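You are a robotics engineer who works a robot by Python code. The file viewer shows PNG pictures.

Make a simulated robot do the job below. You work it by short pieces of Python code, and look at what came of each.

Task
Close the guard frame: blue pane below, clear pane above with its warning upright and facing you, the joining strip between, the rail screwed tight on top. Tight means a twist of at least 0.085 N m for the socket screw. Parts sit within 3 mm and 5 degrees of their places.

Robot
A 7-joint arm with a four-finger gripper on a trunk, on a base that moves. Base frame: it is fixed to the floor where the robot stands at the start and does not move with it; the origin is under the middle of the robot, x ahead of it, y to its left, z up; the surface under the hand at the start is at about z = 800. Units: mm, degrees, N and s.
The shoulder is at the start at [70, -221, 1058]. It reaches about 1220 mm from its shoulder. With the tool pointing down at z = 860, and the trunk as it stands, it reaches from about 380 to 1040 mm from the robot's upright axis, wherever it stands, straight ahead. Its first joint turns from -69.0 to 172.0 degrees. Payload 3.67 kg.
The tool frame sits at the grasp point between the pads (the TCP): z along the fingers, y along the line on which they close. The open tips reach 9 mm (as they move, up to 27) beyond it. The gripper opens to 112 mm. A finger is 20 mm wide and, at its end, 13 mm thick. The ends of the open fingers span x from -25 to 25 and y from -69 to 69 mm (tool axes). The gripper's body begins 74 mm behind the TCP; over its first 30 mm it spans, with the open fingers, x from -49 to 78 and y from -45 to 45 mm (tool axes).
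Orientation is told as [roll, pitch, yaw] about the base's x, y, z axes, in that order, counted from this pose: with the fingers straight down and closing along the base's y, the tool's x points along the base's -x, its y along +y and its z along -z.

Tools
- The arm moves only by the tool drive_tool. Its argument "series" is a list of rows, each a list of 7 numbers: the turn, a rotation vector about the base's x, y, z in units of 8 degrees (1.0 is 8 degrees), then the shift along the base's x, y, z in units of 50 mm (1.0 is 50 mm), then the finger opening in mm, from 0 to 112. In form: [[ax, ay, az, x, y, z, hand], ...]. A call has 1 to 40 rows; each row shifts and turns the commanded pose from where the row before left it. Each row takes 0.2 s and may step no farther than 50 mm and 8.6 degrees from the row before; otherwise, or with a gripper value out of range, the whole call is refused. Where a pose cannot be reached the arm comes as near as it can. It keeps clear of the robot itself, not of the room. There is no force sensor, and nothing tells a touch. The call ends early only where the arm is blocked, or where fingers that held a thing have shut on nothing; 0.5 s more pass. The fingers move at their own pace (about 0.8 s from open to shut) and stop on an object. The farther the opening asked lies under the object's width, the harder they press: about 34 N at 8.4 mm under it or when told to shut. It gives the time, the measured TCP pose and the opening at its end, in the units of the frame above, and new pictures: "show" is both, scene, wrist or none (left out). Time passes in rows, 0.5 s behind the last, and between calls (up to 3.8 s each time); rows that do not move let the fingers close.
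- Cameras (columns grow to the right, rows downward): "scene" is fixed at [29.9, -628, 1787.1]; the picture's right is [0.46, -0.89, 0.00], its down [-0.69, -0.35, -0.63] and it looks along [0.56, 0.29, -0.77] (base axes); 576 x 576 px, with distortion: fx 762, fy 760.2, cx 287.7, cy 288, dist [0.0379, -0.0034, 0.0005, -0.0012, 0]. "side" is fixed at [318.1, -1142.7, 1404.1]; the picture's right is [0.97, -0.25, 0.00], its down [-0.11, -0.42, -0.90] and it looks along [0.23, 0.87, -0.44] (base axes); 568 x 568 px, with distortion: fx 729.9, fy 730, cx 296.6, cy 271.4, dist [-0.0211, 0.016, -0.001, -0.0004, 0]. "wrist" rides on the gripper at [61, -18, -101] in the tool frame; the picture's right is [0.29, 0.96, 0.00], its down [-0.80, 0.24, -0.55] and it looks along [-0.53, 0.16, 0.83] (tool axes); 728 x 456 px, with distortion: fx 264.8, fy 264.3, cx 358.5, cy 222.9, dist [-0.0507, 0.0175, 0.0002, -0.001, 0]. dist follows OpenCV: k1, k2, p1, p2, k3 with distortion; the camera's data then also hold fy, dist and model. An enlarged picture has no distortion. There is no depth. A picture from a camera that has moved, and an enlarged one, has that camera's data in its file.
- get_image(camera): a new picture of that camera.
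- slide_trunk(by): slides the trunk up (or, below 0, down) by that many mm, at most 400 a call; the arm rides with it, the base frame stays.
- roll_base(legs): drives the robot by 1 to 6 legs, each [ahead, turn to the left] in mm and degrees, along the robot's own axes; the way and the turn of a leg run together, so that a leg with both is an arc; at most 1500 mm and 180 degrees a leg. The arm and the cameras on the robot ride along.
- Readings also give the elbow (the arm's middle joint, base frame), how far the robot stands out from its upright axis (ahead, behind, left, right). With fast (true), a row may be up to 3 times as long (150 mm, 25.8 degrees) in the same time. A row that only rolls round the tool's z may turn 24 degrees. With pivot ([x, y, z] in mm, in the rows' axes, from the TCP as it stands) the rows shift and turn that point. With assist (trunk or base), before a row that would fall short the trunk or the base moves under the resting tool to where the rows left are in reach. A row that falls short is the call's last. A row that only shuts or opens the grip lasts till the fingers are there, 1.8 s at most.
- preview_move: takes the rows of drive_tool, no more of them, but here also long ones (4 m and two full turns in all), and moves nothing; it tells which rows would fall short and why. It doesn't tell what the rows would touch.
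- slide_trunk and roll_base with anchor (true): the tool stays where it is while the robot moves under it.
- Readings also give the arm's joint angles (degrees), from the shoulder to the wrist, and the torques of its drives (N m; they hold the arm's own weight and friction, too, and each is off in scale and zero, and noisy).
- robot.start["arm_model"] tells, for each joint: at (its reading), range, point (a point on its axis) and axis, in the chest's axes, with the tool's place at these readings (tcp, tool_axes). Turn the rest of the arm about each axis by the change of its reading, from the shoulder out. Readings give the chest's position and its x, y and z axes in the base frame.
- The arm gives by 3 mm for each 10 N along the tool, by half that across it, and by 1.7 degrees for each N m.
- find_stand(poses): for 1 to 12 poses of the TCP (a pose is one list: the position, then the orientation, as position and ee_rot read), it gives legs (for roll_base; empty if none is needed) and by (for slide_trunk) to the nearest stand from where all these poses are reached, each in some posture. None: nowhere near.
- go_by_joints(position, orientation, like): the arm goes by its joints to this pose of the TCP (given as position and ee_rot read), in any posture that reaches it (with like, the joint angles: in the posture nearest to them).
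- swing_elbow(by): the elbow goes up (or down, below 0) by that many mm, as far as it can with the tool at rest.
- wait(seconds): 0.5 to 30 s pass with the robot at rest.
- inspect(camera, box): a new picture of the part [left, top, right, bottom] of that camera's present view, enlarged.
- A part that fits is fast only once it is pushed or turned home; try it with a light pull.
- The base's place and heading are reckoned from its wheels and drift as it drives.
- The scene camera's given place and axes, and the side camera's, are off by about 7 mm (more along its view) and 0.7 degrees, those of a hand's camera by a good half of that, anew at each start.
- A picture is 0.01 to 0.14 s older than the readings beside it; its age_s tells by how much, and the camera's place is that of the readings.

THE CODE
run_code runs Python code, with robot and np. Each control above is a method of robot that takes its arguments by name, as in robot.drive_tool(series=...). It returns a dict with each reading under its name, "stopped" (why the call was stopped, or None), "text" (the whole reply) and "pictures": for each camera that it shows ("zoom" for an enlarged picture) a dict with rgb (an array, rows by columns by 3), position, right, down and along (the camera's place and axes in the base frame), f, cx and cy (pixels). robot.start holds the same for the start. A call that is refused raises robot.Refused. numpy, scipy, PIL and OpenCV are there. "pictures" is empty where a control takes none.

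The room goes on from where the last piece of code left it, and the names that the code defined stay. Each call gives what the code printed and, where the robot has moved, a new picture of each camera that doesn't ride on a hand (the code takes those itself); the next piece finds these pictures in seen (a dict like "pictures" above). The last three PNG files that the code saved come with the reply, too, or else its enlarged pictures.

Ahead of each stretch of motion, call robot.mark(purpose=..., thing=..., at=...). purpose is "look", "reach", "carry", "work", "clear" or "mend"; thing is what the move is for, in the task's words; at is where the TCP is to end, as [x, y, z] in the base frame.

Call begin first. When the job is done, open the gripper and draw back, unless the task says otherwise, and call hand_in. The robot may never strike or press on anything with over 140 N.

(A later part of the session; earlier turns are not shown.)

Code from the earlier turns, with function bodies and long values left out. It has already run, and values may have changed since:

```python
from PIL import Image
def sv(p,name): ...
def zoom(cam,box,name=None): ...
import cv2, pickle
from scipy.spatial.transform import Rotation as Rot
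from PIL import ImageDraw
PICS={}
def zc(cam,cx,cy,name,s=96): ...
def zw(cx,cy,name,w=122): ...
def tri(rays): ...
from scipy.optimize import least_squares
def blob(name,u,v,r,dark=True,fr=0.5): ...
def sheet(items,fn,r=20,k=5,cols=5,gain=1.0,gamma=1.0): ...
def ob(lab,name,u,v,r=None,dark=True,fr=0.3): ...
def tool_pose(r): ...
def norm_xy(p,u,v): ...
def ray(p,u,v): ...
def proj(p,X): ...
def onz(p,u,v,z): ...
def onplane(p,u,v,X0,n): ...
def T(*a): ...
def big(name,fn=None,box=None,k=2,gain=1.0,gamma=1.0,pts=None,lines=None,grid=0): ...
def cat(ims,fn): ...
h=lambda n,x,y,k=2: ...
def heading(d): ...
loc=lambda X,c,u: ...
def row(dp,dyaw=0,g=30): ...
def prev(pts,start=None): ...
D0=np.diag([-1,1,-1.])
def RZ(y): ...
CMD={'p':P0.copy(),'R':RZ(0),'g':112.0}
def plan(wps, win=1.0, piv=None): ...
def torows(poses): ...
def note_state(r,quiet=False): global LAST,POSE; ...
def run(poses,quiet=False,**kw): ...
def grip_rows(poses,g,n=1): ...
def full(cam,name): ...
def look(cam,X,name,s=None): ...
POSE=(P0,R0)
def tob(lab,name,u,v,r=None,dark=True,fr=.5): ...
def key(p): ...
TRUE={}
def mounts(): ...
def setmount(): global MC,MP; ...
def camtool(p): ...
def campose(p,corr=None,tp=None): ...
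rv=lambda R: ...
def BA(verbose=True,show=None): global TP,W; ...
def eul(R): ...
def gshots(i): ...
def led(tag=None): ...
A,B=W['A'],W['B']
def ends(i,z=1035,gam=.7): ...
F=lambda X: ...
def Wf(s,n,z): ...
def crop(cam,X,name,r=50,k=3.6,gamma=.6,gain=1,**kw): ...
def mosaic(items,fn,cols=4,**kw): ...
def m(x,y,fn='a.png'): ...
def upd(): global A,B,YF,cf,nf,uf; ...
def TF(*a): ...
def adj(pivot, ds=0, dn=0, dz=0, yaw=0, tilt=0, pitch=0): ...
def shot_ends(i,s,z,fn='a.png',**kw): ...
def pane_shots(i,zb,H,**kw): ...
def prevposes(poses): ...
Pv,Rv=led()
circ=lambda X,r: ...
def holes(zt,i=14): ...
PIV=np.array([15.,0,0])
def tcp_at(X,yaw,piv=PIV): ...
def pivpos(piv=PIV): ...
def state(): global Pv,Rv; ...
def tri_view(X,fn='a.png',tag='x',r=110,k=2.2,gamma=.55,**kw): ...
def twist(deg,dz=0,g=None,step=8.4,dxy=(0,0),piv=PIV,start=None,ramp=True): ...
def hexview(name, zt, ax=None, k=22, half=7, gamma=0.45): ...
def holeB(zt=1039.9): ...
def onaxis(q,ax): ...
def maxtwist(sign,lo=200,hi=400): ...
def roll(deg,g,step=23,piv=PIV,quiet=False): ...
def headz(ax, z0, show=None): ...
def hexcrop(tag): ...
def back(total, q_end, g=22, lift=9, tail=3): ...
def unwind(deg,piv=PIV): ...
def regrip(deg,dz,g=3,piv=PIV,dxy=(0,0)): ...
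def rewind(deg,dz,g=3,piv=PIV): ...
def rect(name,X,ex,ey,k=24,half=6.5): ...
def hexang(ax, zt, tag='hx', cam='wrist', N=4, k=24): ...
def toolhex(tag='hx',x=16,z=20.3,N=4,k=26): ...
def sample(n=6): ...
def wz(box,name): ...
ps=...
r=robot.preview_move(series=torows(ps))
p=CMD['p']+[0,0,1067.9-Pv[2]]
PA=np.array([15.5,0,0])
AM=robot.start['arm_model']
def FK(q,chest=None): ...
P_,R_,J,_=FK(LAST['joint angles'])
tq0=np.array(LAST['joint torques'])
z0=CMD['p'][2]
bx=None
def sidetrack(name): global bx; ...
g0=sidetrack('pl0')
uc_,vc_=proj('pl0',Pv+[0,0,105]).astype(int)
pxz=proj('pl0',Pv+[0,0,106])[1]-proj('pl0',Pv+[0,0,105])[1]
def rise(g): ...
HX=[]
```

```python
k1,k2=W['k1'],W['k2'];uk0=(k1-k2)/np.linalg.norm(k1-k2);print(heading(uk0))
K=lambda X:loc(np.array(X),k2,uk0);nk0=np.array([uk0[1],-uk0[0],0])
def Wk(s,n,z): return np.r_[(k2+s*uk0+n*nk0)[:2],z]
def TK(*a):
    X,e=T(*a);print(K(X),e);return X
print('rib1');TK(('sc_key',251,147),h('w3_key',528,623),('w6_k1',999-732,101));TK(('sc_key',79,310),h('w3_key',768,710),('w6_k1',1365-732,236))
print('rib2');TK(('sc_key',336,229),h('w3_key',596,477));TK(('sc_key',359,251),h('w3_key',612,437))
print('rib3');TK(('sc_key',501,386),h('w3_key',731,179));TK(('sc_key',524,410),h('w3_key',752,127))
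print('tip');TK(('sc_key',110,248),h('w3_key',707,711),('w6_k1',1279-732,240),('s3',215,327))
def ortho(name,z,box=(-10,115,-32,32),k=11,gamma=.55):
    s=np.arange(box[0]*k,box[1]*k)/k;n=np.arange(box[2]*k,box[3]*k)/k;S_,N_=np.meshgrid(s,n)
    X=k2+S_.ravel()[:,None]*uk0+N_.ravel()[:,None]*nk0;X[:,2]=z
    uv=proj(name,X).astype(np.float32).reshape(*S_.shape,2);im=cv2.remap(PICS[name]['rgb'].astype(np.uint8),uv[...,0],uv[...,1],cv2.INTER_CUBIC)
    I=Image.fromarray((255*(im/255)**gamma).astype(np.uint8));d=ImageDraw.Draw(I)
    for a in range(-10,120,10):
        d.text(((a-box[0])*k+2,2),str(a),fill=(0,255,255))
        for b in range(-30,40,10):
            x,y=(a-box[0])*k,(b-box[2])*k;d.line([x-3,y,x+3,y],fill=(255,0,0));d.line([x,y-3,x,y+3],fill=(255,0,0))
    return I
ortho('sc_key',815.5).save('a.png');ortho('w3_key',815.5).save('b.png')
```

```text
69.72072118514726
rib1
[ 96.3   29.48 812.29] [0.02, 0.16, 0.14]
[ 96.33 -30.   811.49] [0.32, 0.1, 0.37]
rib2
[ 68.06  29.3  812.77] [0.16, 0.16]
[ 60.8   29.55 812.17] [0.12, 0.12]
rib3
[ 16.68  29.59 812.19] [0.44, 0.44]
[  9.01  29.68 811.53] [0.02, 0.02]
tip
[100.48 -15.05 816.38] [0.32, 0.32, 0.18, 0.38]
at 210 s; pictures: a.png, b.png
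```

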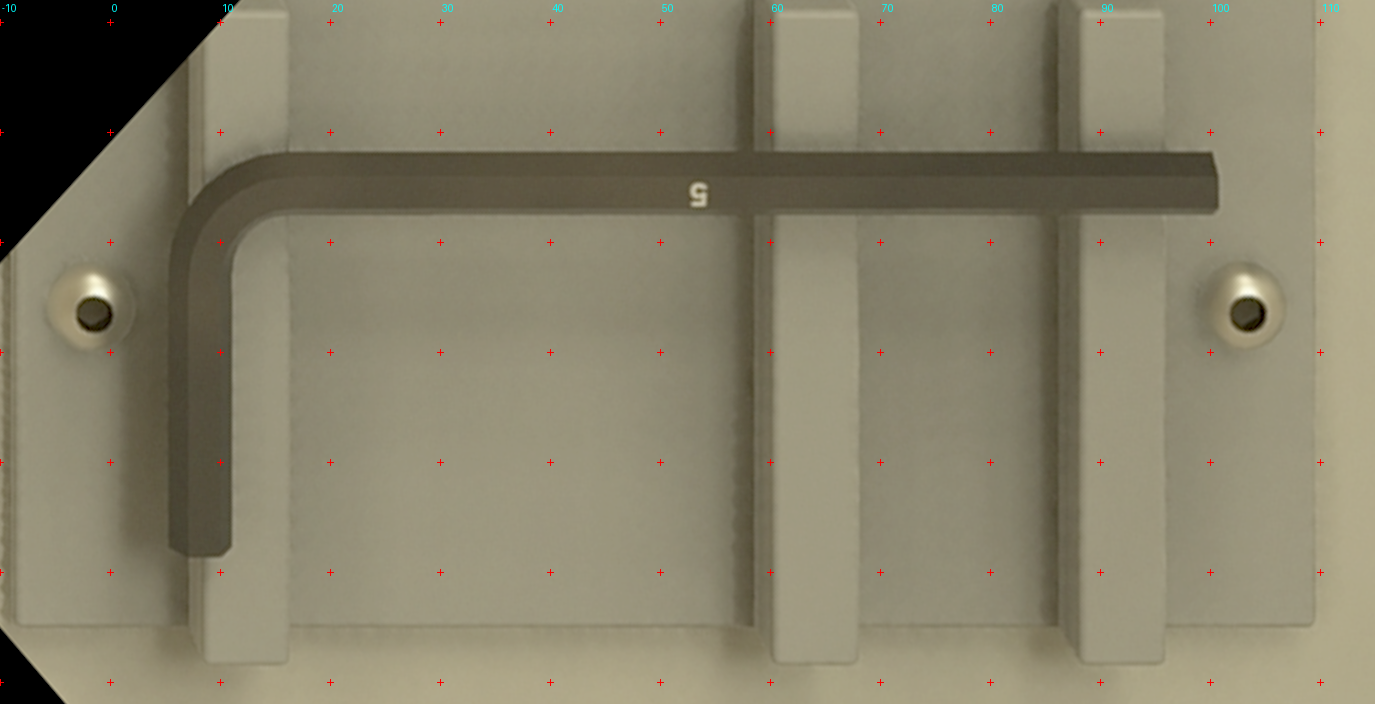

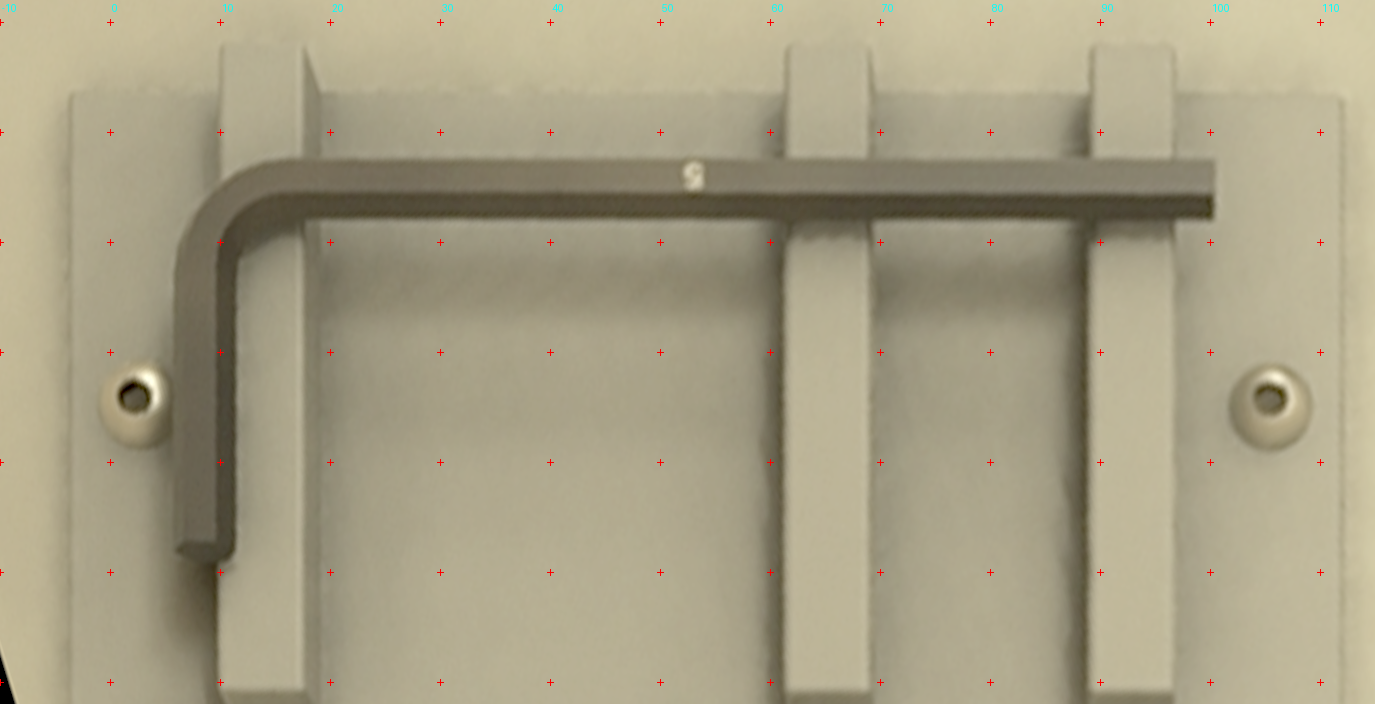

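```python
QL=np.array(AM['range'])
def IK(P,R,q0,w=2e-3,chest=None):
    def f(q):
        p,r,_,_=FK(q,chest);return np.r_[p-P,rv(r@R.T)*5,w*(q-q0)]
    s=least_squares(f,np.clip(q0,QL[:,0]+3.1,QL[:,1]-3.1),bounds=(QL[:,0]+1,QL[:,1]-1));return s.x,np.linalg.norm(s.fun[:6])
AL=8.;KT=np.array([36.1,-33.7,15.8])
def toolR(phi):
    z=np.array([np.cos(np.radians(phi)),np.sin(np.radians(phi)),0]);y=np.array([0,0,1.]);return np.c_[np.cross(y,z),y,z]
asRot=lambda R:Rot.from_matrix(R@D0)
a=np.radians(AL);Rk=np.c_[-uk0*np.cos(a)-np.array([0,0,np.sin(a)]),-nk0,uk0*np.sin(a)-np.array([0,0,np.cos(a)])];Rk=Rot.from_matrix(Rk).as_matrix()
Pk=Wk(60.5,-15.1,814.6)-Rk@[-15.4,0,23.0];print(Pk,eul(Rk),F(Pk))
qk,e=IK(Pk,Rk,np.array([160,25,-25,125,-20,-30,-80.]));print(qk,e)
for X,phis in((B,(-1.5,-16,-31.5)),(A,(9.5,-5,-20,-50.5,-65,-80.5))):
    for ph in phis:
        R=toolR(ph);P=np.r_[X[:2],1043]-R@KT
        for q0 in([150,40,-10,130,0,70,90.],[150,0,-30,130,60,70,60.]):
            q,e=IK(P,R,np.array(q0));print(ph,q.round(0),round(e,1),'elbow',FK(q)[3][3].round(0))
        print('   ',robot.find_stand(poses=[[*P,*eul(R)]])['text'].replace('\n',' '))
```

```text
[ 404.17 -577.29  835.23] [ 0.   -8.   69.72] [-105.81 -169.98  835.23]
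[ 169.     31.31  -42.98  128.43  -16.14  -26.31 -104.33] 9.461115045711696e-05
-1.5 [165.  25. -58. 126. -62.  77. 112.] 0.0 elbow [ 204. -471. 1495.]
-1.5 [152.  18. -62. 126. -56.  91. 120.] 0.0 elbow [ 314. -411. 1477.]
    legs: [] by: 0.0
-16 [169.  24. -54. 133. -44.  71. 102.] 0.0 elbow [ 179. -459. 1508.]
-16 [167.  22. -54. 133. -44.  73. 103.] 0.0 elbow [ 195. -449. 1509.]
    legs: [] by: 0.0
-31.5 [169.  21. -48. 138. -21.  70.  91.] 0.0 elbow [ 184. -438. 1517.]
-31.5 [169.  21. -48. 138. -21.  70.  91.] 0.0 elbow [ 184. -438. 1517.]
    legs: [] by: 0.0
9.5 [169.  26. -32. 136. -51.  66.  95.] 0.0 elbow [ 187. -469. 1500.]
9.5 [162.  16. -36. 136. -50.  76. 104.] 0.0 elbow [ 251. -389. 1516.]
    legs: [] by: 0.0
-5 [169.  24. -27. 142. -28.  68.  84.] 0.0 elbow [ 191. -452. 1509.]
-5 [169.  24. -27. 142. -28.  68.  84.] 0.0 elbow [ 191. -452. 1509.]
    legs: [] by: 0.0
-20 [169.  31. -16. 143.  -3.  72.  66.] 17.3 elbow [ 189. -495. 1485.]
-20 [169.  31. -16. 143.  -3.  72.  66.] 17.3 elbow [ 189. -495. 1485.]
    legs: [] by: -100.0
-50.5 [159.  15.   0. 142.  43.  88.  68.] 0.0 elbow [ 282. -359. 1512.]
-50.5 [158.  -1.  -7. 142.  46.  76.  81.] 0.0 elbow [ 296. -218. 1526.]
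    legs: [] by: 0.0
-65 [155.  16.   8. 137.  61.  97.  65.] 0.0 elbow [ 315. -361. 1496.]
-65 [156.  -8.  -5. 137.  68.  73.  76.] 0.0 elbow [ 315. -149. 1511.]
    legs: [] by: 0.0
-80.5 [150.  17.  14. 129.  76. 107.  63.] 0.0 elbow [ 350. -363. 1473.]
-80.5 [153. -11.  -3. 129.  88.  77.  67.] 0.0 elbow [ 337. -123. 1493.]
    legs: [] by: 0.0
at 210 s; pictures: scene, side
```

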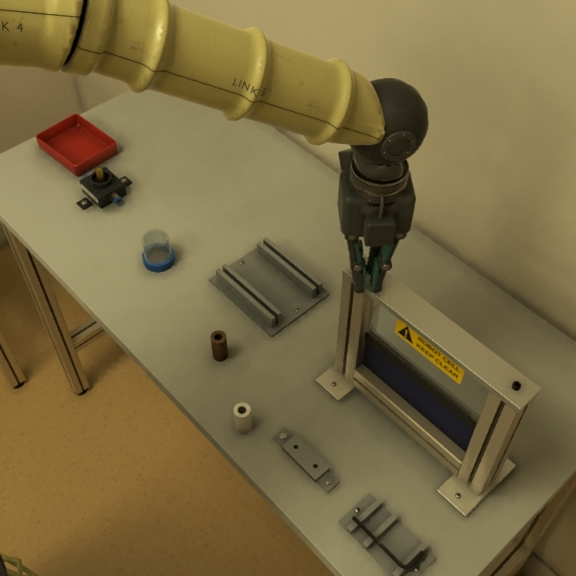

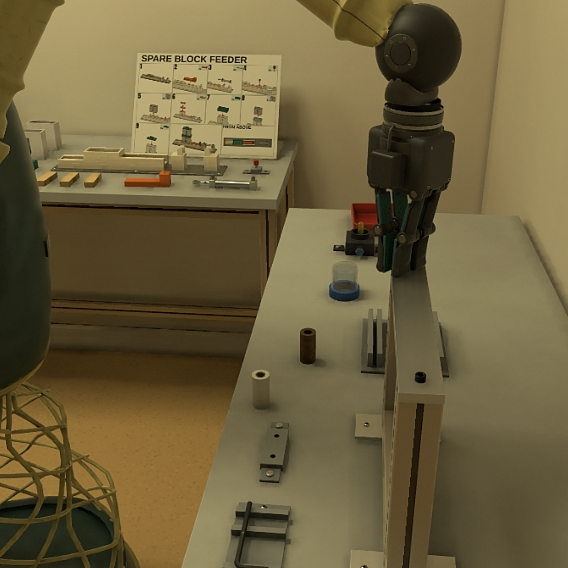

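```python
robot.mark(purpose='clear',thing='first socket screw',at=(CMD['p']+[0,0,12]).tolist())
run([(CMD['p']-[0,0,7],CMD['R'],0),(CMD['p']-[0,0,7],CMD['R'],22)],quiet=True);state();HX=[];hexA=hexang(A,1045.92)
robot.mark(purpose='reach',thing='hex key',at=Pk.tolist())
RK=asRot(Rk)
ps=plan([(CMD['p']+[0,0,20],-142,22,20,20),(Wf(50,-120,1092),-60,22,45,20),(Wf(-100,-172,980),35,22,45,20),(Pk+[0,0,45],RK,20,40,18),(Pk+[0,0,16],RK,20,15)])
r=robot.preview_move(series=torows(ps));print(r['text']);assert 'every row' in r['text']
run(ps,fast=True);state();print(LAST['elbow']);print(K(Pv)-K(Pk))
print('A',headz(A,1045.9),'B',headz(B,1045.9));cat(HX,'c.png')
KL=[[Wk(100.4,-15.1,817.1),Wk(8.5,-15.1,817.1),Wk(8.5,18.3,817.1)]]
look('wrist',Wk(35,-8,815),'wk',300);big('wk','a.png',k=1.6,gamma=.7,lines=KL)
look('scene',Wk(45,-15,825),'sck');look('side',Wk(45,-15,825),'sdk');cat([big('sck',k=1.3,gamma=.7),big('sdk',k=1.3,gamma=.7)],'b.png')
```

```text
visual TCP [ 628.67 -432.79 1070.24] no view cam [ 628.67 -432.79 1070.24] [  -0.24   -0.12 -149.9 ] vis-cmd [ 0.13 -0.1  -0.87]
hex 46.0 r 2.5 off 0.08 0.24 rel to hand 16.0
every row is in reach
t 214.8 pos [402.4, -576.4, 846.9] err [-1.77  0.89 -4.33] rot [0.1, -8.1, 69.4] cmd [-0.   -8.   69.72] grip 19.5 
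  q [166.0, 26.7, -44.3, 128.6, -2.8, -26.6, -116.2] tq [19.53, -25.78, 2.63, -8.35, -0.02, 0.22, 0.51] chest [-0.9, -1.1, 1057.5]
visual TCP [ 403.42 -577.04  847.88] one view cam [ 402.62 -578.11  846.53] [ 0.02 -7.88 69.25] vis-cmd [-0.76  0.25 -3.35]
[204.6, -478.1, 1490.6]
[-0.03 -0.8  12.65]
A 1045.9202797588707 B 1045.970294179758
at 215 s; pictures: scene, side, c.png, a.png, b.png
```

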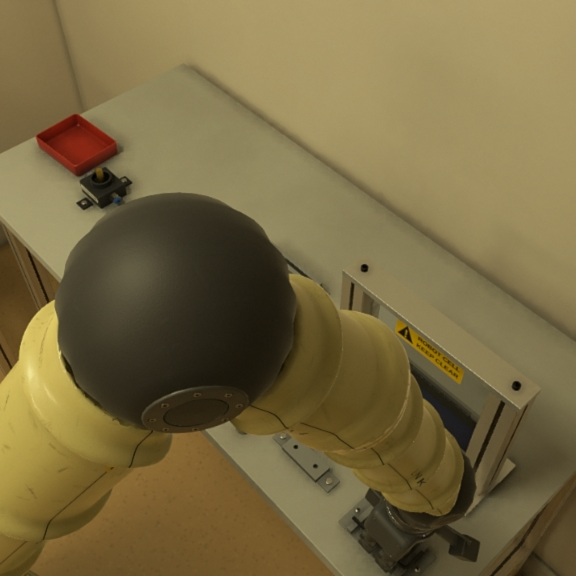

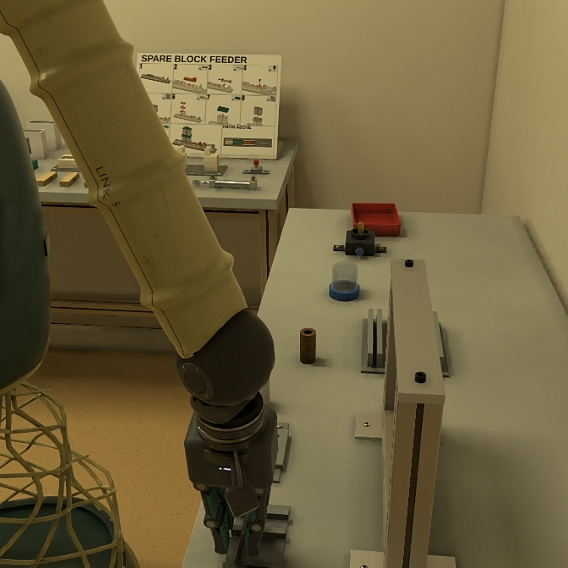

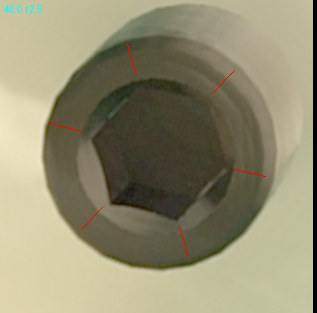

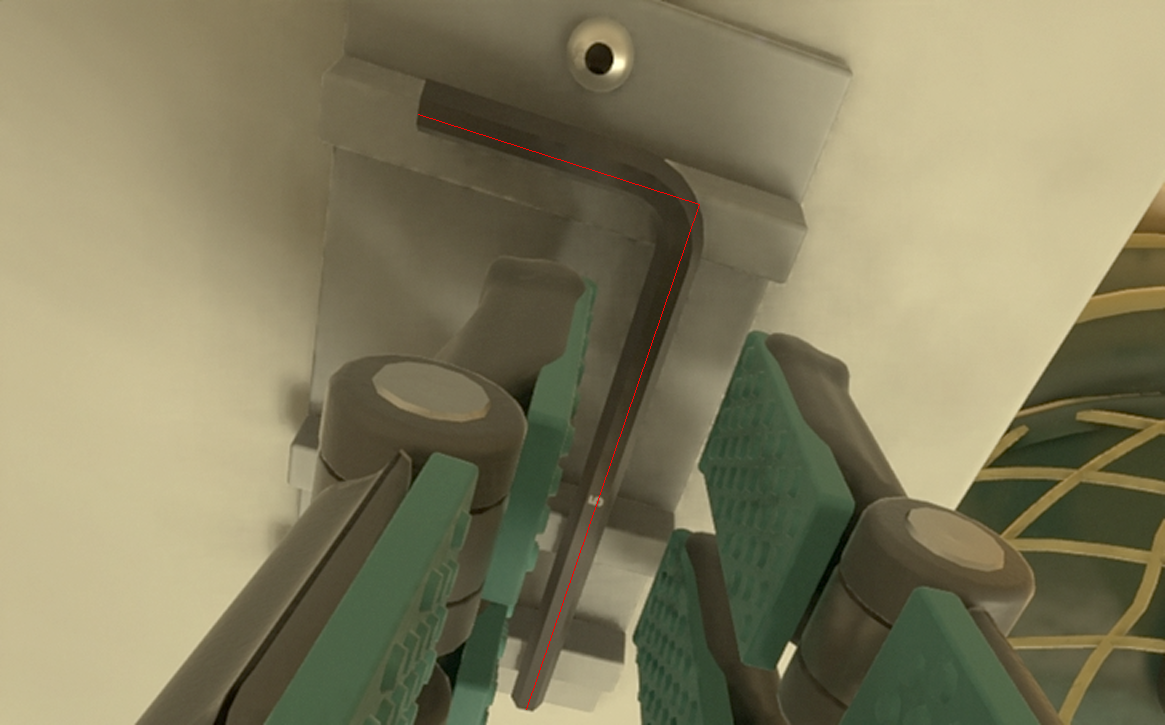

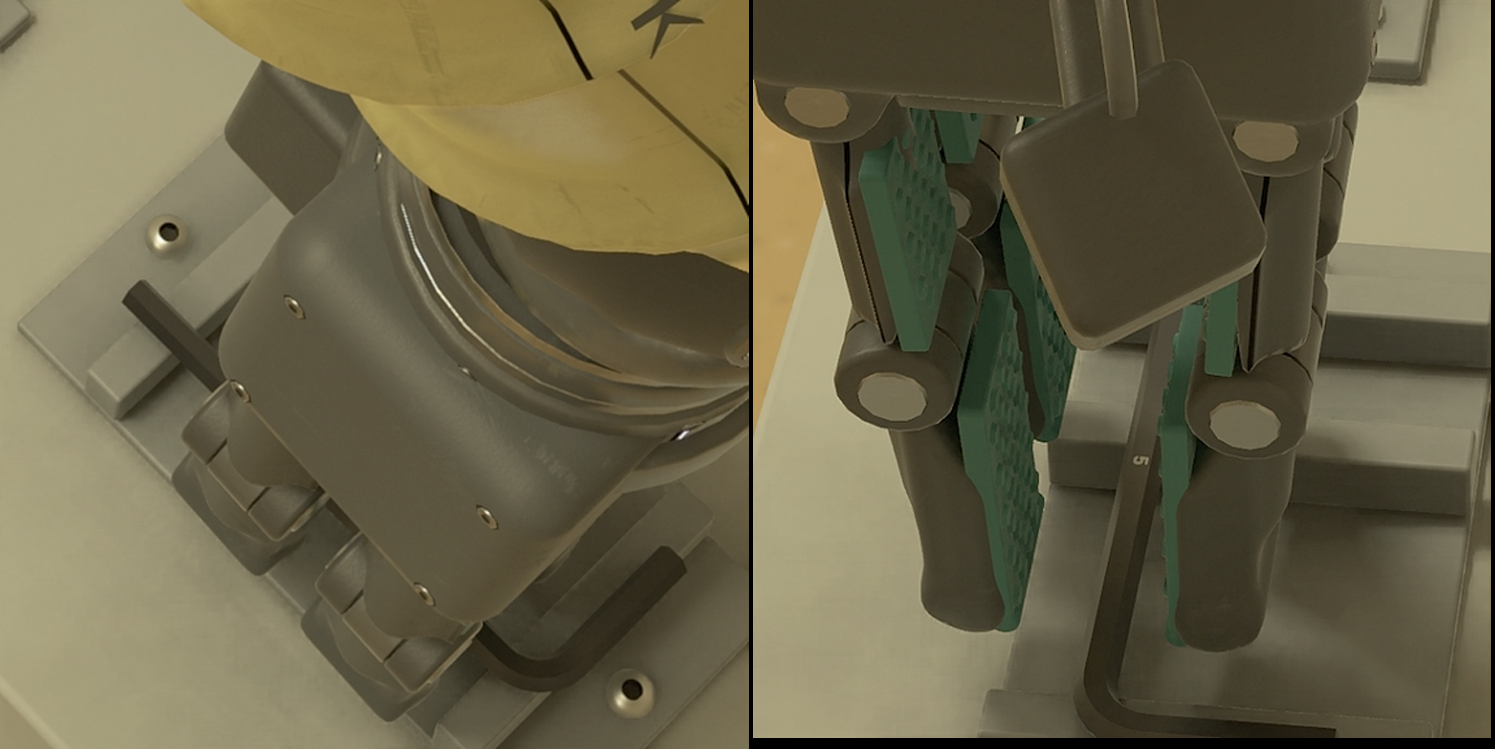

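```python
def refine(wobs=(),tobs=()):
    global Pv
    rs=[]
    for X,q in wobs:
        o,d=ray(*q);rs.append((np.array(X)-(o-Pv),d))
    for t,q in tobs:
        o,d=ray(*q);rs.append((o-Rv@t,d))
    P,e=tri(rs);print('refined',P,P-Pv,e);Pv=P;TRUE[tuple(POSE[0])]=(Pv,Rv)
refine([(k2,h('wk',599,58.5,1.6))],[(TP['BP'],h('sdk',817-753,104,1.3)),(TP['BM'],h('sdk',1266-753,140,1.3))])
d=Pk-Pv;print(K(Pv)-K(Pk));assert abs(d[2]+12.7)<2 and np.linalg.norm(d[:2])<2.5
p=CMD['p']+d*[.6,.6,1]+[0,0,-.5]
run(grip_rows(plan([(p+[0,0,3],RZ(.25)*RK,14,6),(p,None,13,3)]),0));state()
look('wrist',Wk(35,-8,815),'wk',240);big('wk','a.png',k=1.6,gamma=.6,lines=KL)
look('scene',Wk(45,-15,825),'sck');look('side',Wk(45,-15,825),'sdk');cat([big('sck',k=1.3,gamma=.7),big('sdk',k=1.3,gamma=.7)],'b.png')
```

```text
refined [ 403.29 -576.59  847.72] [-0.13  0.45 -0.16] [0.12, 0.19, 0.12]
[ 0.35 -1.07 12.49]
t 216.2 pos [403.8, -576.8, 836.1] err [-0.91  0.91 -2.14] rot [0.1, -8.0, 69.7] cmd [-0.   -8.   69.97] grip 6.5 
  q [165.1, 27.7, -44.0, 128.4, -3.3, -25.7, -116.4] tq [19.73, -27.24, 1.65, -7.88, 0.12, 0.25, 0.54] chest [-0.7, -0.8, 1057.5]
visual TCP [ 404.36 -576.61  836.74] one view cam [ 404.89 -577.56  835.74] [ 0.17 -7.93 69.85] vis-cmd [-0.35  1.1  -1.5 ]
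at 216 s; pictures: scene, side, a.png, b.png
```

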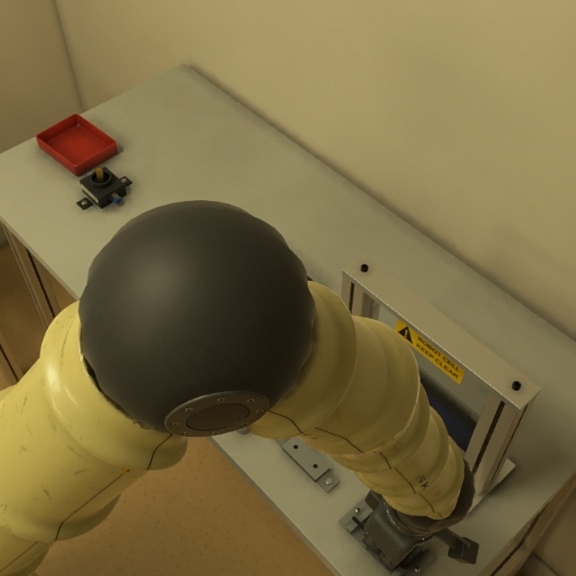

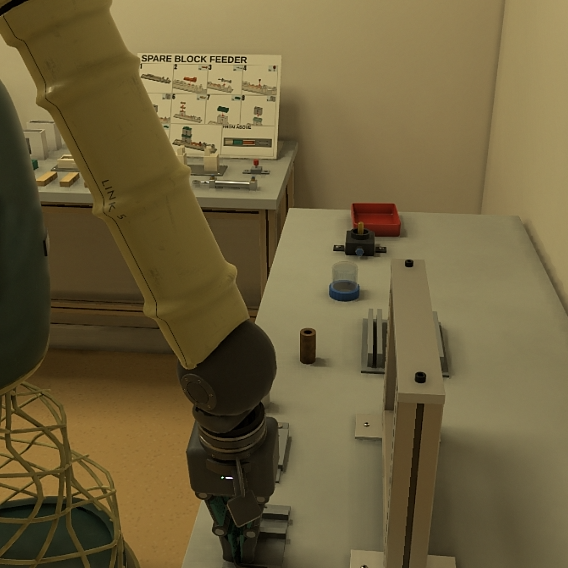

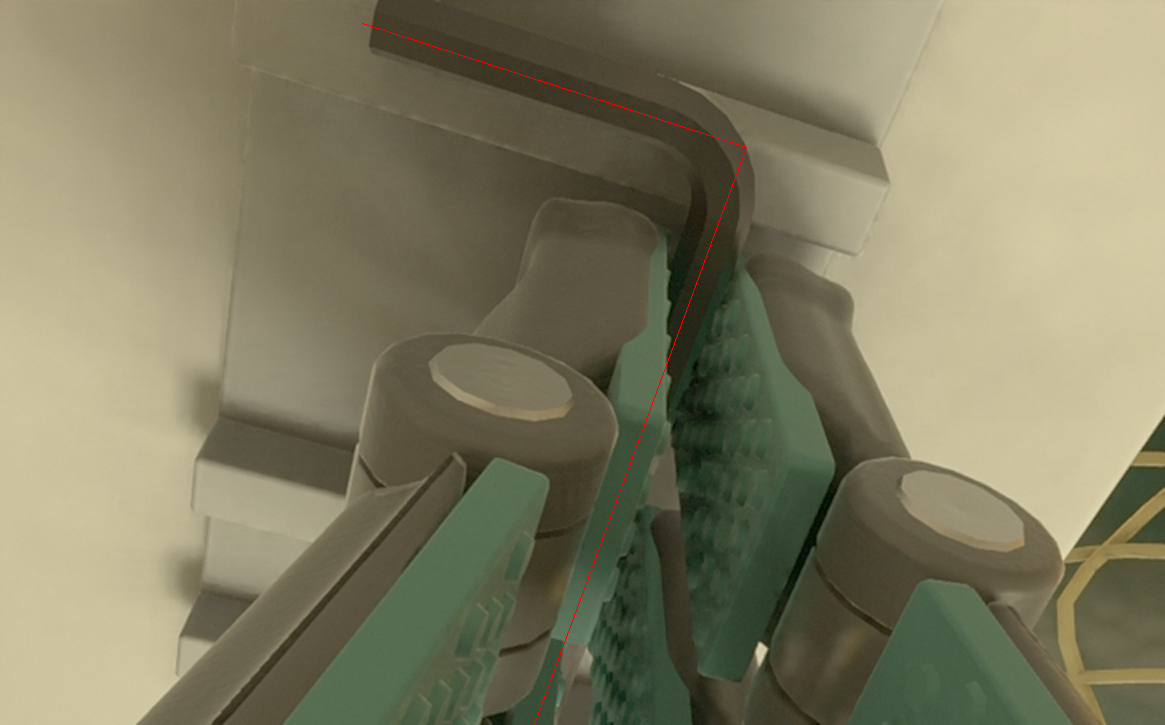

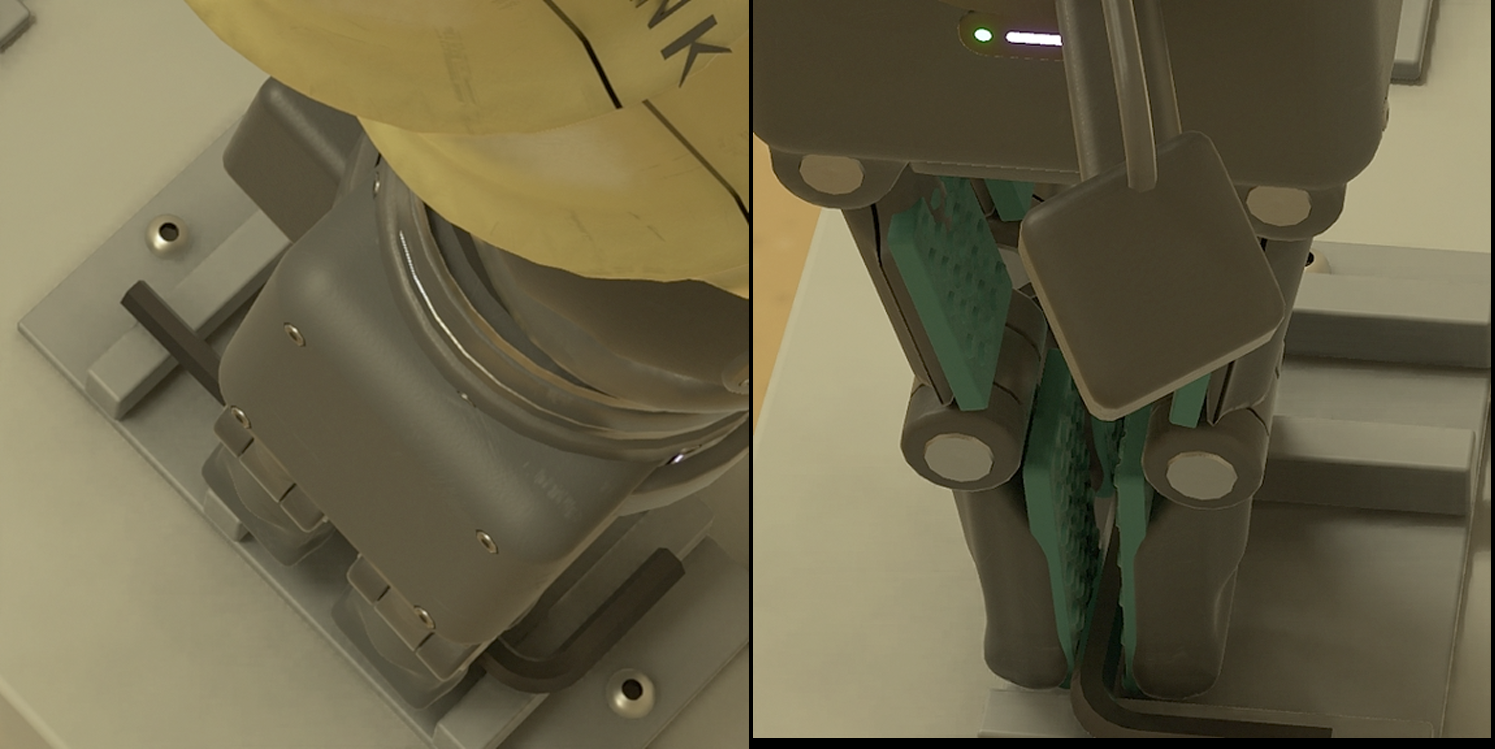

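```python
P_grab,R_grab=Pv.copy(),Rv.copy();wz([300,70,460,170],'kh0')
R_B=toolR(-1.5);KT=np.array([36.1,-33.5,16.8]);P_B=np.r_[B[:2],1075]-R_B@KT
robot.mark(purpose='carry',thing='hex key',at=(P_B-[0,0,32]).tolist())
run(plan([(CMD['p']+[0,0,14]-1.5*uk0,None,0,7),(CMD['p']+[0,0,40],None,0,20)]),quiet=True);wz([300,70,460,170],'kh1');print(LAST['grip_width'])
cat([big('kh0',k=1,gamma=.6,grid=50),big('kh1',k=1,gamma=.6,grid=50)],'a.png')
HP=np.array([KT,[-55,0,30],[25,15,26],[25,-15,26],[-25,15,26],[-25,-15,26],[90,-20,-120],[75,-42,-110],[70,-15,-92]]+[[x,y,z] for x in(-49,32) for y in(-45,45) for z in(-74,-140)],float)
def pathcheck(qa,qb):
    out=[]
    for t in np.linspace(0,1,41):
        P,R,_,pts=FK(qa+t*(qb-qa));X=np.array([F(x) for x in P+HP@R.T]);d=np.linalg.norm(np.clip(np.c_[abs(X[:,0])-140,abs(X[:,1])-20,X[:,2]-1046],0,None),axis=1).min()
        out.append(np.r_[t,F(P),d,X[:,2].min(),pts[3]])
    out=np.array(out);print(out[::5].round(1));print('min clearance',out[:,4].min(),'lowest',out[:,5].min())
qa=np.array(LAST['joint angles']);qb,e=IK(P_B,R_B,np.array([160,22,-60,126,-60,82,115.]));print(qa,qb,e)
pathcheck(qa,qb)
for zz in(980,1050):
    q1,e=IK(np.r_[Pk[:2],zz],Rk,qa);print(zz,q1,e);pathcheck(q1,qb)
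```

```text
6.5
[ 167.7   23.6  -45.   128.1   -0.6  -30.4 -118.3] [162.03  19.41 -60.21 125.56 -60.98  81.08 118.34] 5.608534855805455e-06
[[   0.  -106.  -170.4  877.6  105.1  848.3  193.5 -453.9 1507.3]
 [   0.1 -158.6 -134.4  878.4   67.2  849.3  198.6 -450.4 1507.6]
 [   0.2 -200.5  -96.4  894.2   38.4  860.8  203.7 -446.9 1507.9]
 [   0.4 -228.2  -59.5  921.6   51.9  883.6  208.8 -443.3 1508.1]
 [   0.5 -239.7  -27.2  956.9   41.   918.5  213.9 -439.7 1508.2]
 [   0.6 -235.6   -3.1  996.1   58.1  951.8  219.  -436.1 1508.3]
 [   0.8 -218.    10.  1035.8   44.6  984.1  224.1 -432.4 1508.3]
 [   0.9 -191.     9.9 1073.7   32.8 1018.5  229.2 -428.6 1508.3]
 [   1.  -159.5   -4.3 1108.5   29.  1063.5  234.3 -424.8 1508.2]]
min clearance 8.447821150074967 lowest 847.4164726308693
980 [ 169.     10.77  -49.36  125.71   12.18  -43.7  -129.15] 4.476514680577423e-05
[[   0.  -105.8 -170.   980.   105.3  950.8  188.8 -346.5 1549.1]
 [   0.1 -169.7 -142.5  969.3   71.6  938.4  195.1 -356.6 1544.9]
 [   0.2 -221.3 -109.   974.    65.7  942.8  201.2 -366.6 1540.4]
 [   0.4 -255.   -72.3  990.2   63.1  953.3  207.2 -376.5 1535.6]
 [   0.5 -268.1  -36.6 1013.2   66.4  974.3  213.  -386.3 1530.6]
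 [   0.6 -260.6   -7.5 1038.8   70.2  998.1  218.6 -396.1 1525.3]
 [   0.8 -235.9   10.  1064.    59.  1013.   224.  -405.7 1519.8]
 [   0.9 -199.8   11.8 1087.2   44.3 1030.2  229.2 -415.3 1514.1]
 [   1.  -159.5   -4.3 1108.5   29.  1063.5  234.3 -424.8 1508.2]]
min clearance 13.831013250119014 lowest 938.2682168183969
1050 [ 169.      3.42  -52.86  122.57   16.78  -53.66 -133.27] 5.280930167041101e-05
[[   0.  -105.8 -170.  1050.   116.5 1020.8  189.3 -282.2 1560.9]
 [   0.1 -176.4 -147.6 1030.9   96.6  998.3  196.  -300.6 1556.7]
 [   0.2 -234.3 -117.4 1027.7   83.5  997.8  202.4 -318.8 1551.8]
 [   0.4 -272.5  -81.2 1035.7   82.7  999.8  208.6 -336.9 1546.2]
 [   0.5 -287.2  -43.5 1049.8   96.2 1010.7  214.4 -354.9 1539.9]
 [   0.6 -278.1  -10.8 1065.6   84.9 1027.3  219.9 -372.7 1532.9]
 [   0.8 -248.8    9.9 1080.8   72.7 1030.4  225.1 -390.3 1525.3]
 [   0.9 -206.2   13.1 1094.7   52.4 1037.3  229.9 -407.7 1517. ]
 [   1.  -159.5   -4.3 1108.5   29.  1063.5  234.3 -424.8 1508.2]]
min clearance 17.149071139353286 lowest 995.3283452844213
at 218 s; pictures: scene, side, a.png
```

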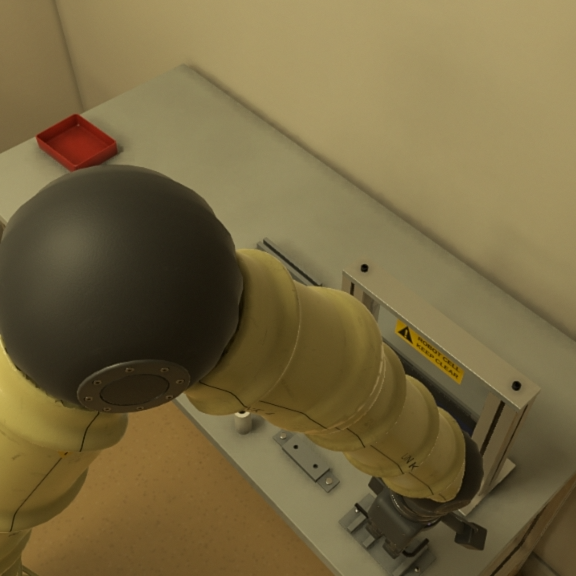

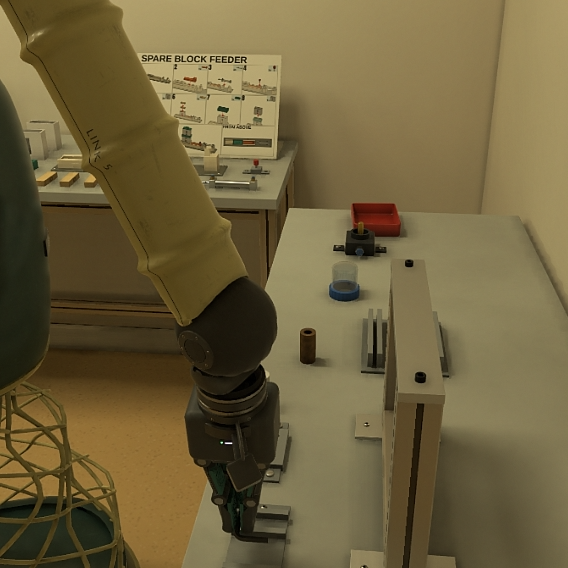

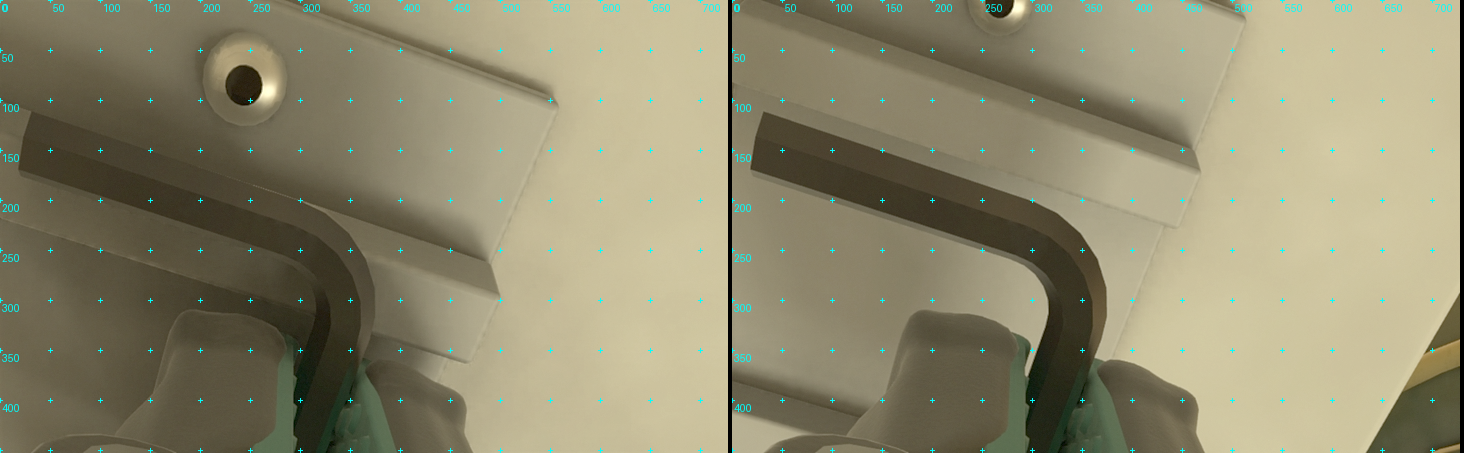

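```python
for back_,up in((50,0),(65,5),(80,10)):
    P1=P_B-back_*R_B[:,2]+[0,0,up];qb,e=IK(P1,R_B,np.array([160,22,-60,128,-60,82,115.]));print(back_,qb,e);pathcheck(qa,qb)
```

```text
50 [164.22  19.34 -65.62 128.66 -65.16  84.37 117.67] 9.805631959700106e-06
[[   0.  -106.  -170.4  877.6  105.1  848.3  193.5 -453.9 1507.3]
 [   0.1 -162.7 -139.4  877.9   72.2  848.9  196.1 -450.6 1508.2]
 [   0.2 -208.2 -106.7  893.7   51.3  860.4  198.7 -447.3 1509.2]
 [   0.4 -238.5  -75.4  921.3   69.8  883.3  201.3 -443.9 1510.1]
 [   0.5 -251.9  -49.   956.6   63.6  918.2  203.8 -440.4 1511. ]
 [   0.6 -249.   -30.9  995.7   83.9  951.8  206.3 -436.8 1512. ]
 [   0.8 -232.2  -24.2 1035.2   66.5  983.6  208.9 -433.2 1512.9]
 [   0.9 -206.1  -30.8 1073.1   42.2 1017.5  211.4 -429.5 1513.8]
 [   1.  -175.6  -51.6 1108.5   39.9 1063.5  213.8 -425.7 1514.7]]
min clearance 23.231310833592158 lowest 847.1749954955609
65 [165.09  18.86 -67.46 129.4  -66.62  85.15 118.04] 1.2212872632394414e-05
[[   0.  -106.  -170.4  877.6  105.1  848.3  193.5 -453.9 1507.3]
 [   0.1 -164.4 -140.8  878.4   73.6  849.4  195.2 -450.2 1508.7]
 [   0.2 -211.2 -109.6  895.    55.5  861.7  196.8 -446.5 1510.1]
 [   0.4 -242.5  -79.9  923.4   75.1  885.5  198.5 -442.6 1511.5]
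 [   0.5 -256.5  -55.2  959.6   70.9  921.1  200.1 -438.7 1512.9]
 [   0.6 -253.8  -39.   999.3   92.9  955.6  201.7 -434.7 1514.4]
 [   0.8 -237.2  -34.2 1039.3   71.6  987.7  203.2 -430.6 1515.8]
 [   0.9 -211.   -42.9 1077.6   48.8 1021.8  204.7 -426.4 1517.2]
 [   1.  -180.4  -65.8 1113.5   53.7 1068.5  206.2 -422.1 1518.7]]
min clearance 37.263712551511425 lowest 847.3470105856659
80 [165.93  18.37 -69.34 130.09 -68.1   85.94 118.44] 1.4660375162750777e-05
[[   0.  -106.  -170.4  877.6  105.1  848.3  193.5 -453.9 1507.3]
 [   0.1 -166.1 -142.1  878.9   75.   849.9  194.3 -449.8 1509.1]
 [   0.2 -214.3 -112.4  896.3   59.7  863.   195.1 -445.6 1511. ]
 [   0.4 -246.7  -84.3  925.6   80.5  887.6  195.8 -441.4 1512.9]
 [   0.5 -261.3  -61.3  962.6   78.4  924.1  196.4 -437.  1514.8]
 [   0.6 -258.9  -47.  1003.   102.2  959.4  197.1 -432.5 1516.7]
 [   0.8 -242.3  -44.2 1043.6   76.8  992.   197.7 -427.9 1518.6]
 [   0.9 -215.9  -55.  1082.3   57.1 1026.2  198.3 -423.2 1520.5]
 [   1.  -185.2  -80.  1118.5   68.3 1073.5  198.8 -418.4 1522.4]]
min clearance 51.55263140806178 lowest 847.5237171456171
at 218 s; pictures: none, as the robot has not moved
```

```python
print(eul(R_B))
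r=robot.go_by_joints(position=P1.tolist(),orientation=eul(R_B).tolist(),like=qb.tolist())
CMD.update(p=P1.copy(),R=asRot(R_B));note_state(r);assert not r['stopped']
assert np.linalg.norm(POSE[0]-P1)<6
run(plan([(P_B-[0,0,5],None,0,30),(P_B-[0,0,22],None,0,9)]));state();print(LAST['elbow'])
def keylines(P,R):
    c=KT*[1,0,1];return [[P+R@KT,P+R@c,P+R@(c+92*np.array([-np.cos(a),0,np.sin(a)]))]]
a=np.radians(AL);print(F(Pv+Rv@KT))
look('scene',np.r_[B[:2],1065],'sck');look('side',np.r_[B[:2],1065],'sdk');cat([big(n,k=1.3,gamma=.7,lines=keylines(Pv,Rv)) for n in('sck','sdk')],'b.png')
wz([300,70,460,170],'kh1');look('wrist',np.r_[B[:2],1055],'wk');cat([big('wk',k=1,gamma=.6,lines=keylines(Pv,Rv)+[circ(np.r_[B[:2],1045.95],5)]),big('kh1',k=1,gamma=.6,grid=50)],'a.png')
```

```text
[ 90.    0.  -91.5]
Traceback (most recent call last):
  File "code85", line 3, in <module>
    r=robot.go_by_joints(position=P1.tolist(),orientation=eul(R_B).tolist(),like=qb.tolist())
Refused: it found no way there; nothing moved
at 218 s; pictures: scene, side
```

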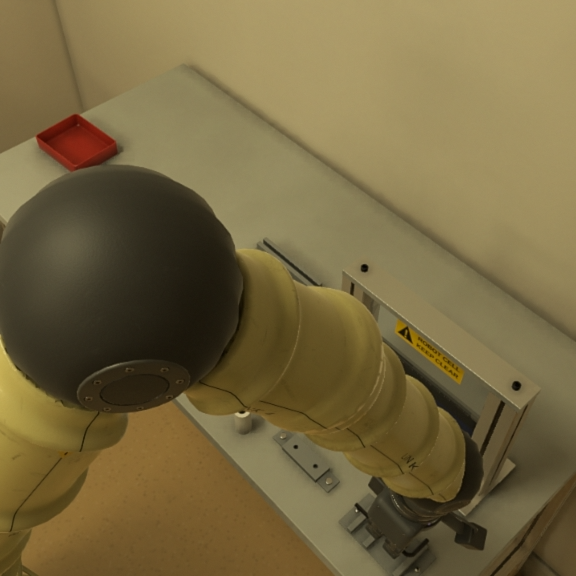

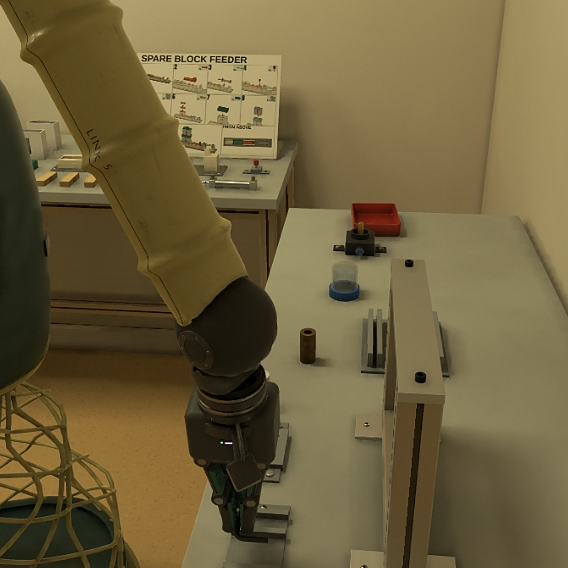

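```python
def simIK(poses,q):
    q=np.array(q,float);out=[]
    for p,R,g in poses:
        Rm=R.as_matrix()@D0
        for it in range(25):
            P,Rr,J,_=FK(q);e=np.r_[(p-P)/1000,np.radians(rv(Rm@Rr.T))];w=np.ones(7)
            for k in range(2):
                dq=w*(J.T@np.linalg.solve((J*w)@J.T+1e-5*np.eye(6),e));q2=q+np.degrees(dq)*.4;bad=(q2<QL[:,0])|(q2>QL[:,1])
                if not bad.any(): break
                w[bad]=0
            q=np.clip(q2,QL[:,0],QL[:,1])
        out.append(q.copy())
    return np.array(out)
def clear(poses):
    d=[];z=[]
    for p,R,g in poses:
        X=np.array([F(x) for x in p+HP@(R.as_matrix()@D0).T]);d.append(np.linalg.norm(np.clip(np.c_[abs(X[:,0])-140,abs(X[:,1])-20,X[:,2]-1046],0,None),axis=1).min());z.append(X[:,2].min())
    print('clearance',np.round(d).tolist(),'lowest',min(z))
SW=[]
for t in(.2,.4,.6,.8):
    P,R,_,_=FK(qa+t*(qb-qa));Ps=CMD['p']+t*(P1-CMD['p']);SW.append((.5*P+.5*Ps,asRot(R),0,40))
ps=plan(SW+[(P1+20*R_B[:,2],asRot(R_B),0,40),(P_B-[0,0,5],None,0,30),(P_B-[0,0,22],None,0,9)]);print(len(ps))
prevposes(ps);clear(ps);print(simIK(ps,qa)[::3].round(0))
Rend=toolR(-31.5);prevposes(ps[1::2]+[(np.r_[B[:2],1043]-toolR(ph)@KT,asRot(toolR(ph)),0) for ph in(-1.5,-16,-31.5)])
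```

```text
32
every row is in reach
clearance [101.0, 96.0, 90.0, 85.0, 81.0, 75.0, 64.0, 53.0, 45.0, 44.0, 48.0, 53.0, 59.0, 62.0, 63.0, 66.0, 67.0, 62.0, 56.0, 51.0, 46.0, 43.0, 44.0, 45.0, 44.0, 44.0, 49.0, 42.0, 28.0, 20.0, 11.0, 7.0] lowest 851.5000246834459
[[ 168.   23.  -46.  128.    1.  -28. -117.]
 [ 168.   19.  -48.  131.   10.  -16. -106.]
 [ 169.   17.  -49.  133.   20.   -4.  -96.]
 [ 158.    8.  -56.  135.  120.  -22. -171.]
 [ 161.   10.  -58.  136.  133.  -31. -166.]
 [ 168.   14.  -58.  137.  142.  -40. -159.]
 [ 170.   16.  -62.  136.  130.  -50. -132.]
 [ 170.   17.  -64.  134.  125.  -62. -109.]
 [ 170.   18.  -66.  131.  115.  -71.  -82.]
 [ 170.   21.  -64.  128.  113.  -78.  -64.]
 [ 166.   24.  -58.  126.  117.  -77.  -66.]]
every row is in reach
at 218 s; pictures: scene, side
```

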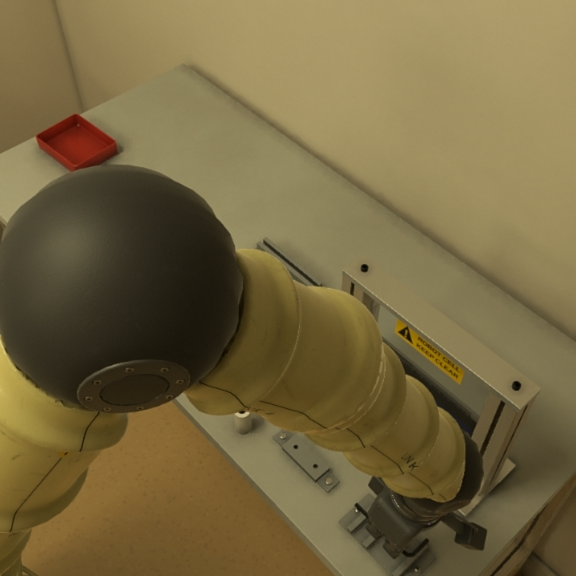

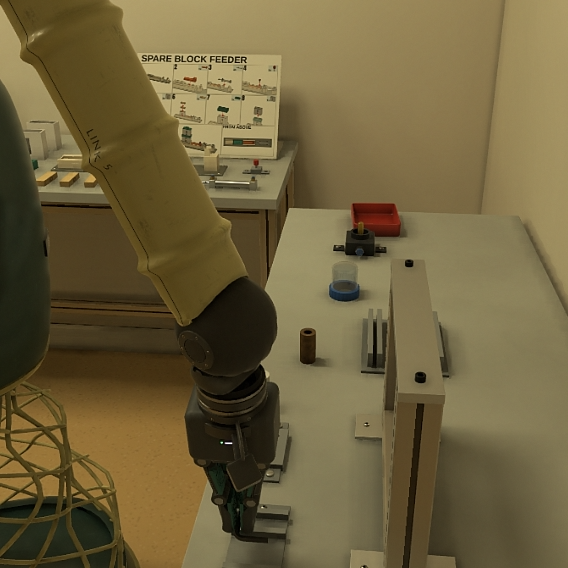

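```python
def kp(X,ph,z): return (np.r_[X[:2],z]-toolR(ph)@KT,asRot(toolR(ph)),0)
tail=[kp(B,-1.5,1043),kp(B,-16,1043),kp(B,-26,1043),kp(B,-26,1075),kp(Wf(0,35,0),-42,1085),kp(A,-52,1075),kp(A,-52,1043),kp(A,-66,1043),kp(A,-80,1043)]
def fkpath(qa,qb,n,p0=None):
    o=CMD['p']-FK(qa)[0] if p0 is None else p0
    return [(FK(qa+t*(qb-qa))[0]+(1-t)*o,asRot(FK(qa+t*(qb-qa))[1]),0) for t in np.linspace(0,1,n+1)[1:]]
prevposes(ps[1::2]+tail)
fp=fkpath(qa,qb,28);print(np.abs([np.linalg.norm(r[:3])*8 for r in torows(fp)]).max())
prevposes(fp+tail);print(simIK(fp+tail,qa)[::2].round(0))
```

```text
would fall short: row 21, 22, 23, 24, 25 (row 21: joint 5 at its end (1 is at the shoulder); short by 84.0 mm and 10.0 degrees; another posture of the arm reaches the last pose; with assist the robot looks for a place from which the rows are in reach)
8.81592197927131
every row is in reach
[[ 166.   22.  -46.  128.    2.  -26. -114.]
 [ 164.   20.  -49.  128.    8.  -18. -107.]
 [ 164.   20.  -50.  128.   14.  -10. -101.]
 [ 167.   22.  -51.  129.   19.   -1.  -96.]
 [ 170.   24.  -52.  129.    7.    6.  -73.]
 [ 170.   24.  -54.  129.  -15.   14.  -39.]
 [ 170.   23.  -55.  129.  -26.   22.  -17.]
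 [ 170.   23.  -57.  129.  -33.   30.    2.]
 [ 170.   22.  -59.  129.  -39.   38.   21.]
 [ 170.   22.  -61.  129.  -45.   46.   39.]
 [ 170.   21.  -62.  130.  -51.   54.   56.]
 [ 170.   21.  -64.  130.  -56.   62.   74.]
 [ 170.   21.  -66.  130.  -62.   70.   91.]
 [ 170.   20.  -68.  130.  -67.   78.  108.]
 [ 164.   24.  -58.  126.  -62.   79.  113.]
 [ 162.   17.  -52.  136.  -29.   75.  103.]
 [ 158.   -4.  -33.  140.   13.   64.   99.]
 [ 153.  -22.  -17.  142.   48.   59.   97.]
 [ 151.  -23.  -10.  129.   93.   64.   67.]]
at 218 s; pictures: scene, side
```

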